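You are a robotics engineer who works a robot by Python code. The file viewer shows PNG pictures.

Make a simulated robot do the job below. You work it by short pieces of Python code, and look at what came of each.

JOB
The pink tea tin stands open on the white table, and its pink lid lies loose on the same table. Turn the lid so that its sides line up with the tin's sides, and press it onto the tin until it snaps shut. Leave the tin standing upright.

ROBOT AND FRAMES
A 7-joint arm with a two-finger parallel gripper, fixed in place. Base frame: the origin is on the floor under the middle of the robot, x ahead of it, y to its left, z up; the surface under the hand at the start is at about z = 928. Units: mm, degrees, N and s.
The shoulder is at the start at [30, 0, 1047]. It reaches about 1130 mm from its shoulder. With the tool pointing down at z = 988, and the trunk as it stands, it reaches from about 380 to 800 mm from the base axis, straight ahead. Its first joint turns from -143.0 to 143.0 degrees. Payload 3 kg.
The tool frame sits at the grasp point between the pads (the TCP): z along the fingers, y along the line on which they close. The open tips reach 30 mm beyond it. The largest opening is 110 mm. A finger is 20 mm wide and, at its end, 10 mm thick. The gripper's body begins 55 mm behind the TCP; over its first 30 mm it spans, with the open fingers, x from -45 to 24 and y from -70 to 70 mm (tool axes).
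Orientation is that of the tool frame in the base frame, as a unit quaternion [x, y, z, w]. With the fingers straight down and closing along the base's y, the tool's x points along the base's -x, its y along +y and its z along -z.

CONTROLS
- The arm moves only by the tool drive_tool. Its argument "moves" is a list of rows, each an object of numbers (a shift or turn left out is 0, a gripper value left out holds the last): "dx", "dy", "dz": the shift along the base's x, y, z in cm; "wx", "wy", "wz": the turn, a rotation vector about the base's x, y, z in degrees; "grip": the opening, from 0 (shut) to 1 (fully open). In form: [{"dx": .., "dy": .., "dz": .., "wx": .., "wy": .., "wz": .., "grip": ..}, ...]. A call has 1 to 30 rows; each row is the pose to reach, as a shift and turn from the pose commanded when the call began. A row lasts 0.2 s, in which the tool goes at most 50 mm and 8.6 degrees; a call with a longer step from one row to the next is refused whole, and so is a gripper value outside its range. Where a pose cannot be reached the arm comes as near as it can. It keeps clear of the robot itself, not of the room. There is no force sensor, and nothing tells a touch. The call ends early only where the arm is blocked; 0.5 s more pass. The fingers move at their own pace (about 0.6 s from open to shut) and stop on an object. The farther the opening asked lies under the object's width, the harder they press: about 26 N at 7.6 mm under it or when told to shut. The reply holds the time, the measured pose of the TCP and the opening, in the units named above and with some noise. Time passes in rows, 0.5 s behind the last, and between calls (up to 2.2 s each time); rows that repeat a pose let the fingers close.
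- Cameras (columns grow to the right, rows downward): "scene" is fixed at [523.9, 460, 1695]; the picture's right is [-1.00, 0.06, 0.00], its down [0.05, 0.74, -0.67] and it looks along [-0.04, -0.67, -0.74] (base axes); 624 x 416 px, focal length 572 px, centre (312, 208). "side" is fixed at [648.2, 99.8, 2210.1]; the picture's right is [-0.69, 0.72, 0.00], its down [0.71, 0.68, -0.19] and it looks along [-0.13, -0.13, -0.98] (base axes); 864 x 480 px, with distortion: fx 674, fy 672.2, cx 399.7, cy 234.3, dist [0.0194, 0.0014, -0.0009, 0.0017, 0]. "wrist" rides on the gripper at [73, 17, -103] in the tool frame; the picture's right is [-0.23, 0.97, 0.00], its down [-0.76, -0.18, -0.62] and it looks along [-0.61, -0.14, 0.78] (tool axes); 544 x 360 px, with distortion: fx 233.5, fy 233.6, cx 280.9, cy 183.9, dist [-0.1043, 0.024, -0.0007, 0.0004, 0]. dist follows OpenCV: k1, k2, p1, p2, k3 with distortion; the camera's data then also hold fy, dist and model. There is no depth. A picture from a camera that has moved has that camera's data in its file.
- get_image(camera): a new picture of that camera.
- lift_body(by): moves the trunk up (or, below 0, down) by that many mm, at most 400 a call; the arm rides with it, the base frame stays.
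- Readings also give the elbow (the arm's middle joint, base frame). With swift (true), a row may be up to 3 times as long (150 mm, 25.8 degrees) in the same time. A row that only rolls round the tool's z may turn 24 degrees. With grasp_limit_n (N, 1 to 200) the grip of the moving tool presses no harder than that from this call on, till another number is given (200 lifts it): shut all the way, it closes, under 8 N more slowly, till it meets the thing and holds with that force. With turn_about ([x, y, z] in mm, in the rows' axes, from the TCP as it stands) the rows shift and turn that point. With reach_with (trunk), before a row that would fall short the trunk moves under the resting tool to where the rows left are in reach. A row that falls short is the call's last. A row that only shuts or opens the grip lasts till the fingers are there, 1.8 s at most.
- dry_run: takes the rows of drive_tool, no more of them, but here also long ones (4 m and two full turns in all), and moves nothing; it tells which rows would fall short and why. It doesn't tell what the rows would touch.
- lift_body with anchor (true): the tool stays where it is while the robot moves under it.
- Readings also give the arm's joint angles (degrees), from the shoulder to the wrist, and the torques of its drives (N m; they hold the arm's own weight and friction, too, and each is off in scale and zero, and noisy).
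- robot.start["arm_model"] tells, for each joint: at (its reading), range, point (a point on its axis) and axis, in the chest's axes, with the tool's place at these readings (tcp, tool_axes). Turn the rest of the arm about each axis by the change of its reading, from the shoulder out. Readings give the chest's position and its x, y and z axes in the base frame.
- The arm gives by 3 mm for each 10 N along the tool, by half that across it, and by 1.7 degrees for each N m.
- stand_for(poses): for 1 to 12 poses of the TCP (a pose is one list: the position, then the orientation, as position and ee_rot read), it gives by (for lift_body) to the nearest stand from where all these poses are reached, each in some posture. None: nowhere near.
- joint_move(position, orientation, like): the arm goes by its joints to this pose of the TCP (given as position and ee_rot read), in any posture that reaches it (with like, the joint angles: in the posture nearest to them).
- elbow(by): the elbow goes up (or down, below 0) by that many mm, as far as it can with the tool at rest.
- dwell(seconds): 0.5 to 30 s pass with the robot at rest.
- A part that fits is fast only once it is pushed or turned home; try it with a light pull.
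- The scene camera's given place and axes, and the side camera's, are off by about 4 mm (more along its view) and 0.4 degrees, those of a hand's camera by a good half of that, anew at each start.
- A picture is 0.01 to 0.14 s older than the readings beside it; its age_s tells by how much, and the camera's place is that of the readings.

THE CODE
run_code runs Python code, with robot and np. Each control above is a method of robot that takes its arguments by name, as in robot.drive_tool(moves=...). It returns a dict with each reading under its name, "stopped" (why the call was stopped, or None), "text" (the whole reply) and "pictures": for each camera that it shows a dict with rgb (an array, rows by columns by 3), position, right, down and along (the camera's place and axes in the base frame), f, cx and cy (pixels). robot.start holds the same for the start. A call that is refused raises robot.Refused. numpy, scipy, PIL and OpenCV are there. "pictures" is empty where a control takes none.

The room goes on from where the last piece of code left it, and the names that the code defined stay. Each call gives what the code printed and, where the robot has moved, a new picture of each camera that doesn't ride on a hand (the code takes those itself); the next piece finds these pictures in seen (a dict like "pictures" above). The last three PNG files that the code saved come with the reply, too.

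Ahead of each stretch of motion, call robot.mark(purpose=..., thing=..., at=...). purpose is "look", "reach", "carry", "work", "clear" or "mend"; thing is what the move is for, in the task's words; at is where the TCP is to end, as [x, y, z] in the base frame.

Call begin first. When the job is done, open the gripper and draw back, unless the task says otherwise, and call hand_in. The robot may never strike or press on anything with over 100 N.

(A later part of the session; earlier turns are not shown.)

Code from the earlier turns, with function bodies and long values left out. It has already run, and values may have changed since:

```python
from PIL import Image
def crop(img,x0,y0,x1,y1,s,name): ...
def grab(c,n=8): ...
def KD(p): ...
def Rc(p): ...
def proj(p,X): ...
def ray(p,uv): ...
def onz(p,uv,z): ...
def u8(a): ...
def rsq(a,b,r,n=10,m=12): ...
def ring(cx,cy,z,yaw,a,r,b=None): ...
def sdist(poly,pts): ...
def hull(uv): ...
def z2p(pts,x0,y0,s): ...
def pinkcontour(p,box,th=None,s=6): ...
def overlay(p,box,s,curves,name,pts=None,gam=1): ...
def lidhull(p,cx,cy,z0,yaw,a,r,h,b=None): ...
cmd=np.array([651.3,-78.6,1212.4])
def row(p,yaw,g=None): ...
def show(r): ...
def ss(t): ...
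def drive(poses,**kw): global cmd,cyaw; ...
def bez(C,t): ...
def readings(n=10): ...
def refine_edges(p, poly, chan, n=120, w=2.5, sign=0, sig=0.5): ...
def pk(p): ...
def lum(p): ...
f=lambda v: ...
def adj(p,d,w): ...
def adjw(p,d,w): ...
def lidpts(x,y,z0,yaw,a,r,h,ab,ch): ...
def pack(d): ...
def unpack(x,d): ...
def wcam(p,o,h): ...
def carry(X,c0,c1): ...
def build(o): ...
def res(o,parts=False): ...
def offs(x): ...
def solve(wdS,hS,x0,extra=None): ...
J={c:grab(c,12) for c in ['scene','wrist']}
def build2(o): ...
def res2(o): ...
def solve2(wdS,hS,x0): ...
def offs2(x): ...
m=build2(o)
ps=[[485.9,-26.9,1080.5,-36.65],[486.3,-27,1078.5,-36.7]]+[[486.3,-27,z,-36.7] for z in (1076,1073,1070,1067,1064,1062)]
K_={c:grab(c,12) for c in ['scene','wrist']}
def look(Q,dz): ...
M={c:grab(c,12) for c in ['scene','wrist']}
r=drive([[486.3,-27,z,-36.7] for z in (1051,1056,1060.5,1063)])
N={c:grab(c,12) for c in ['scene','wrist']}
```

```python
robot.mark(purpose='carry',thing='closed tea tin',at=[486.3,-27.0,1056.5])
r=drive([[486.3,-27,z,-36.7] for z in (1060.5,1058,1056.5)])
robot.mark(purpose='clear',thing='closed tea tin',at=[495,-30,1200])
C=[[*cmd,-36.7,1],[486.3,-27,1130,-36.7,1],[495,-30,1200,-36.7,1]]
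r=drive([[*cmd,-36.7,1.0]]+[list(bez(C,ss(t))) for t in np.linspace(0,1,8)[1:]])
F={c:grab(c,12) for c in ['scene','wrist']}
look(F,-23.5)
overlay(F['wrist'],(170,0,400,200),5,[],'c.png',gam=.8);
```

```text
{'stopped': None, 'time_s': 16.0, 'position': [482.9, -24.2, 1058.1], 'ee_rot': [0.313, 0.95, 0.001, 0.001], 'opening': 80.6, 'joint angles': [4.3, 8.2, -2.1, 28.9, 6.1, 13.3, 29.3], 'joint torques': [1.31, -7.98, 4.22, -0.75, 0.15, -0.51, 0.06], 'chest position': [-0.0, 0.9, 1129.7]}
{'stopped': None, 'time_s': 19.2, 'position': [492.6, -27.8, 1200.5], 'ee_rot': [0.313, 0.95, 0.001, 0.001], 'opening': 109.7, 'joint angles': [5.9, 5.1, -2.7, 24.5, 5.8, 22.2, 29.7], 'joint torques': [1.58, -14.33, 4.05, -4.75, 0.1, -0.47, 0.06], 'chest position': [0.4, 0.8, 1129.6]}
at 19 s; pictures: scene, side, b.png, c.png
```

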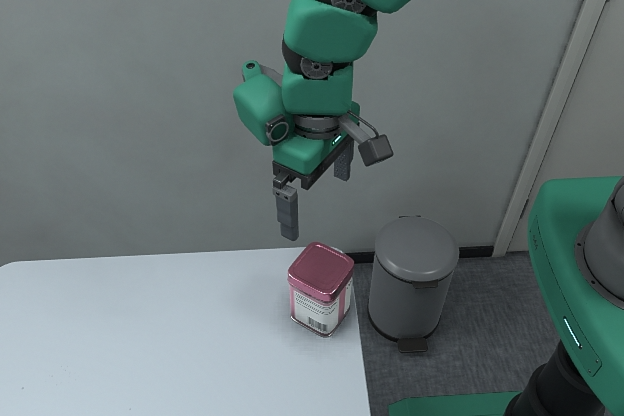

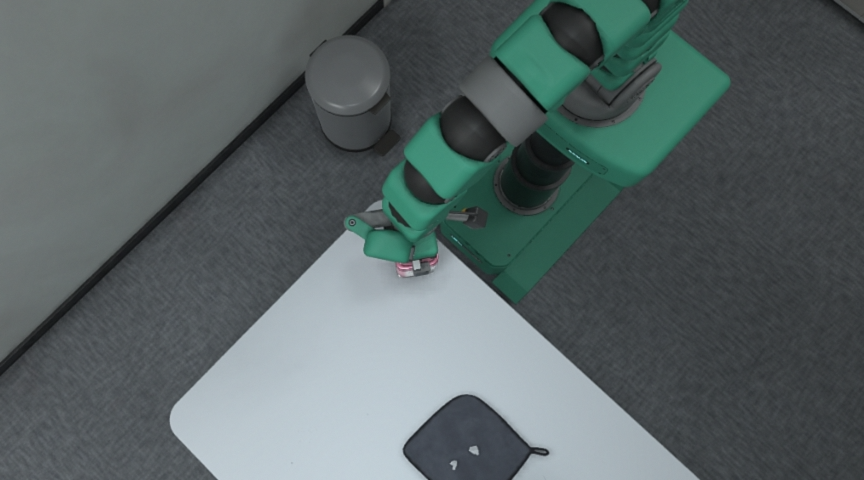

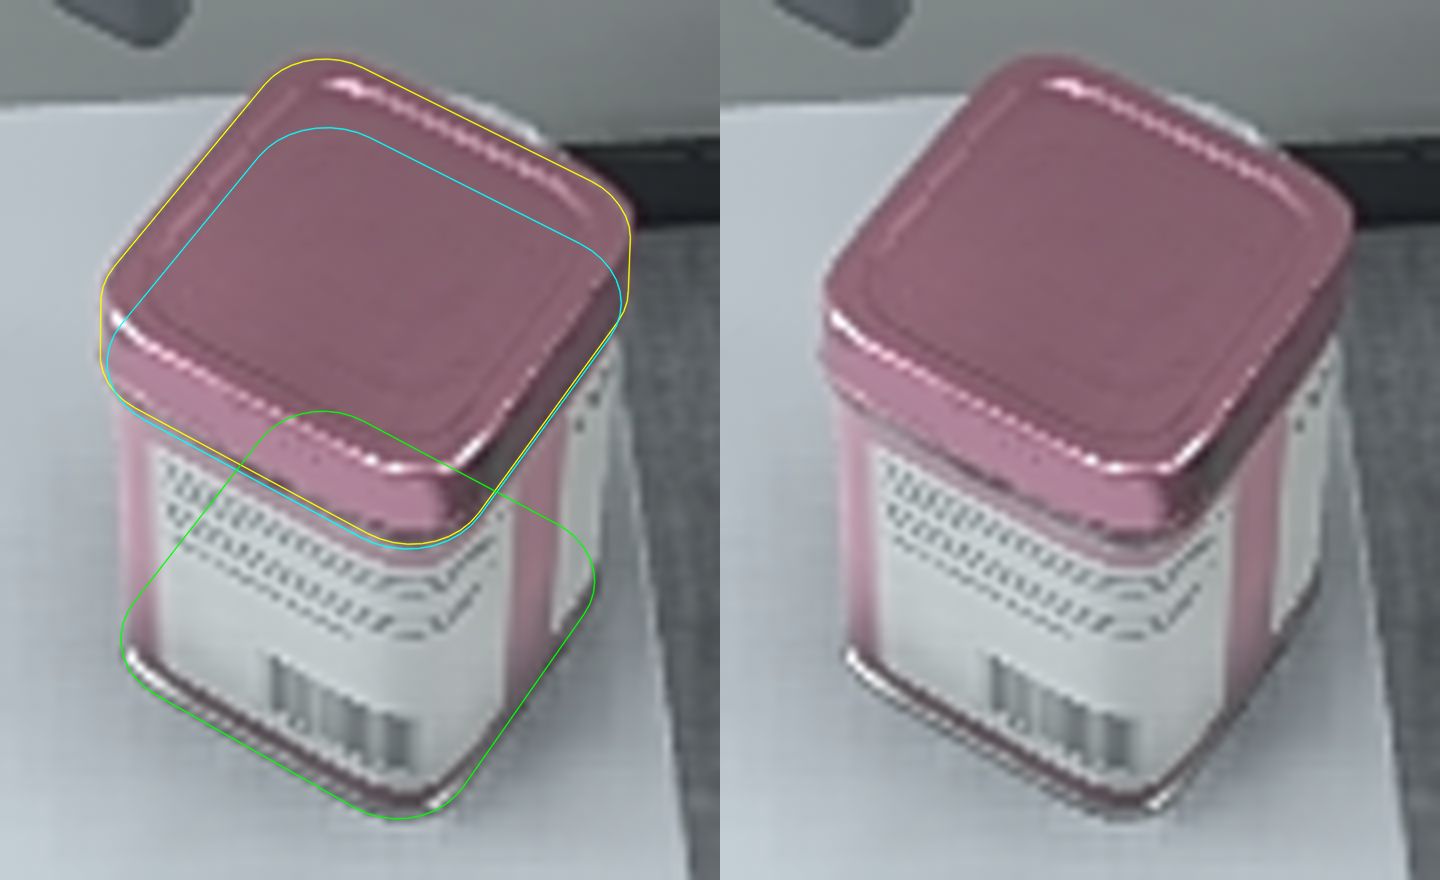

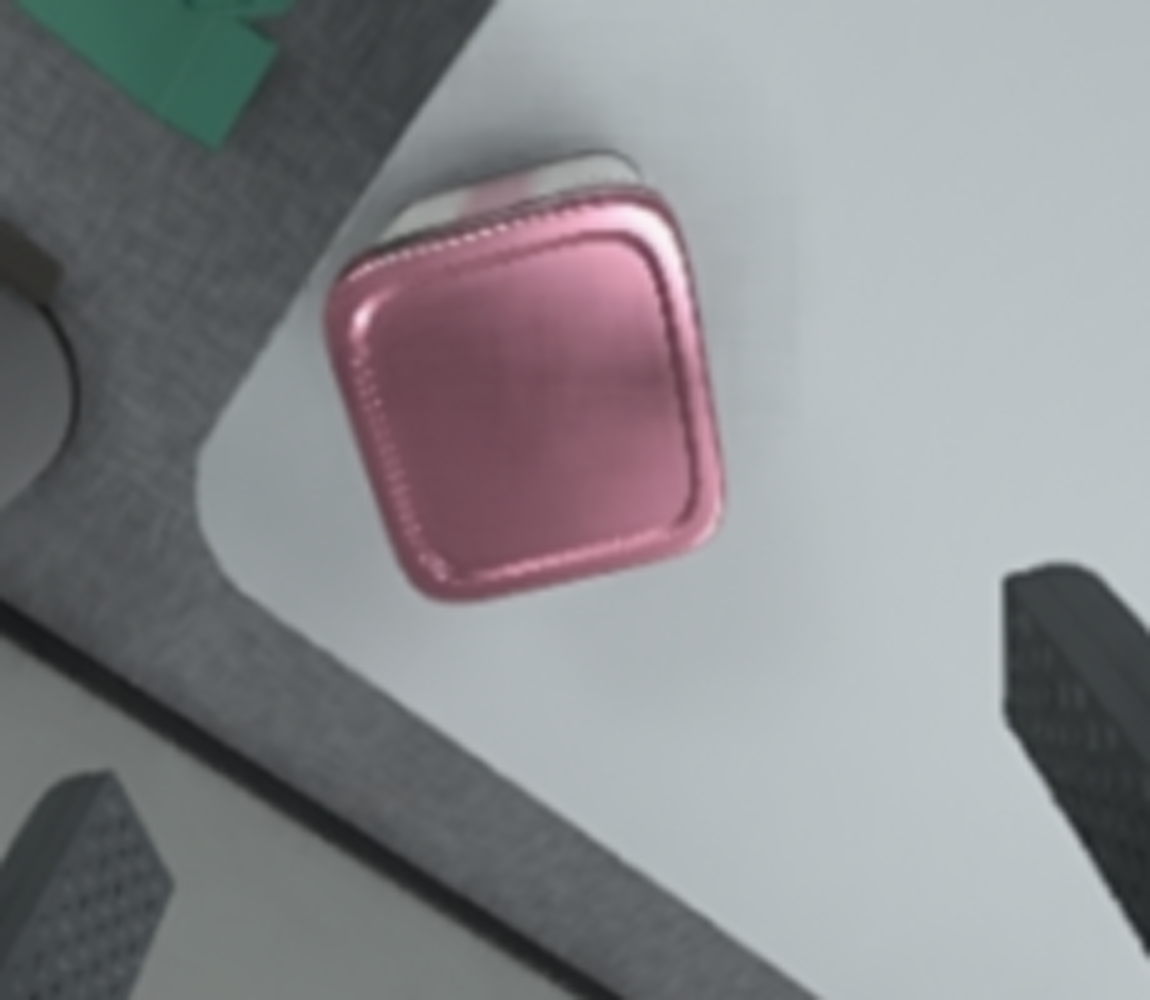

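Request:
hand_in()

```text
Handed in.
```

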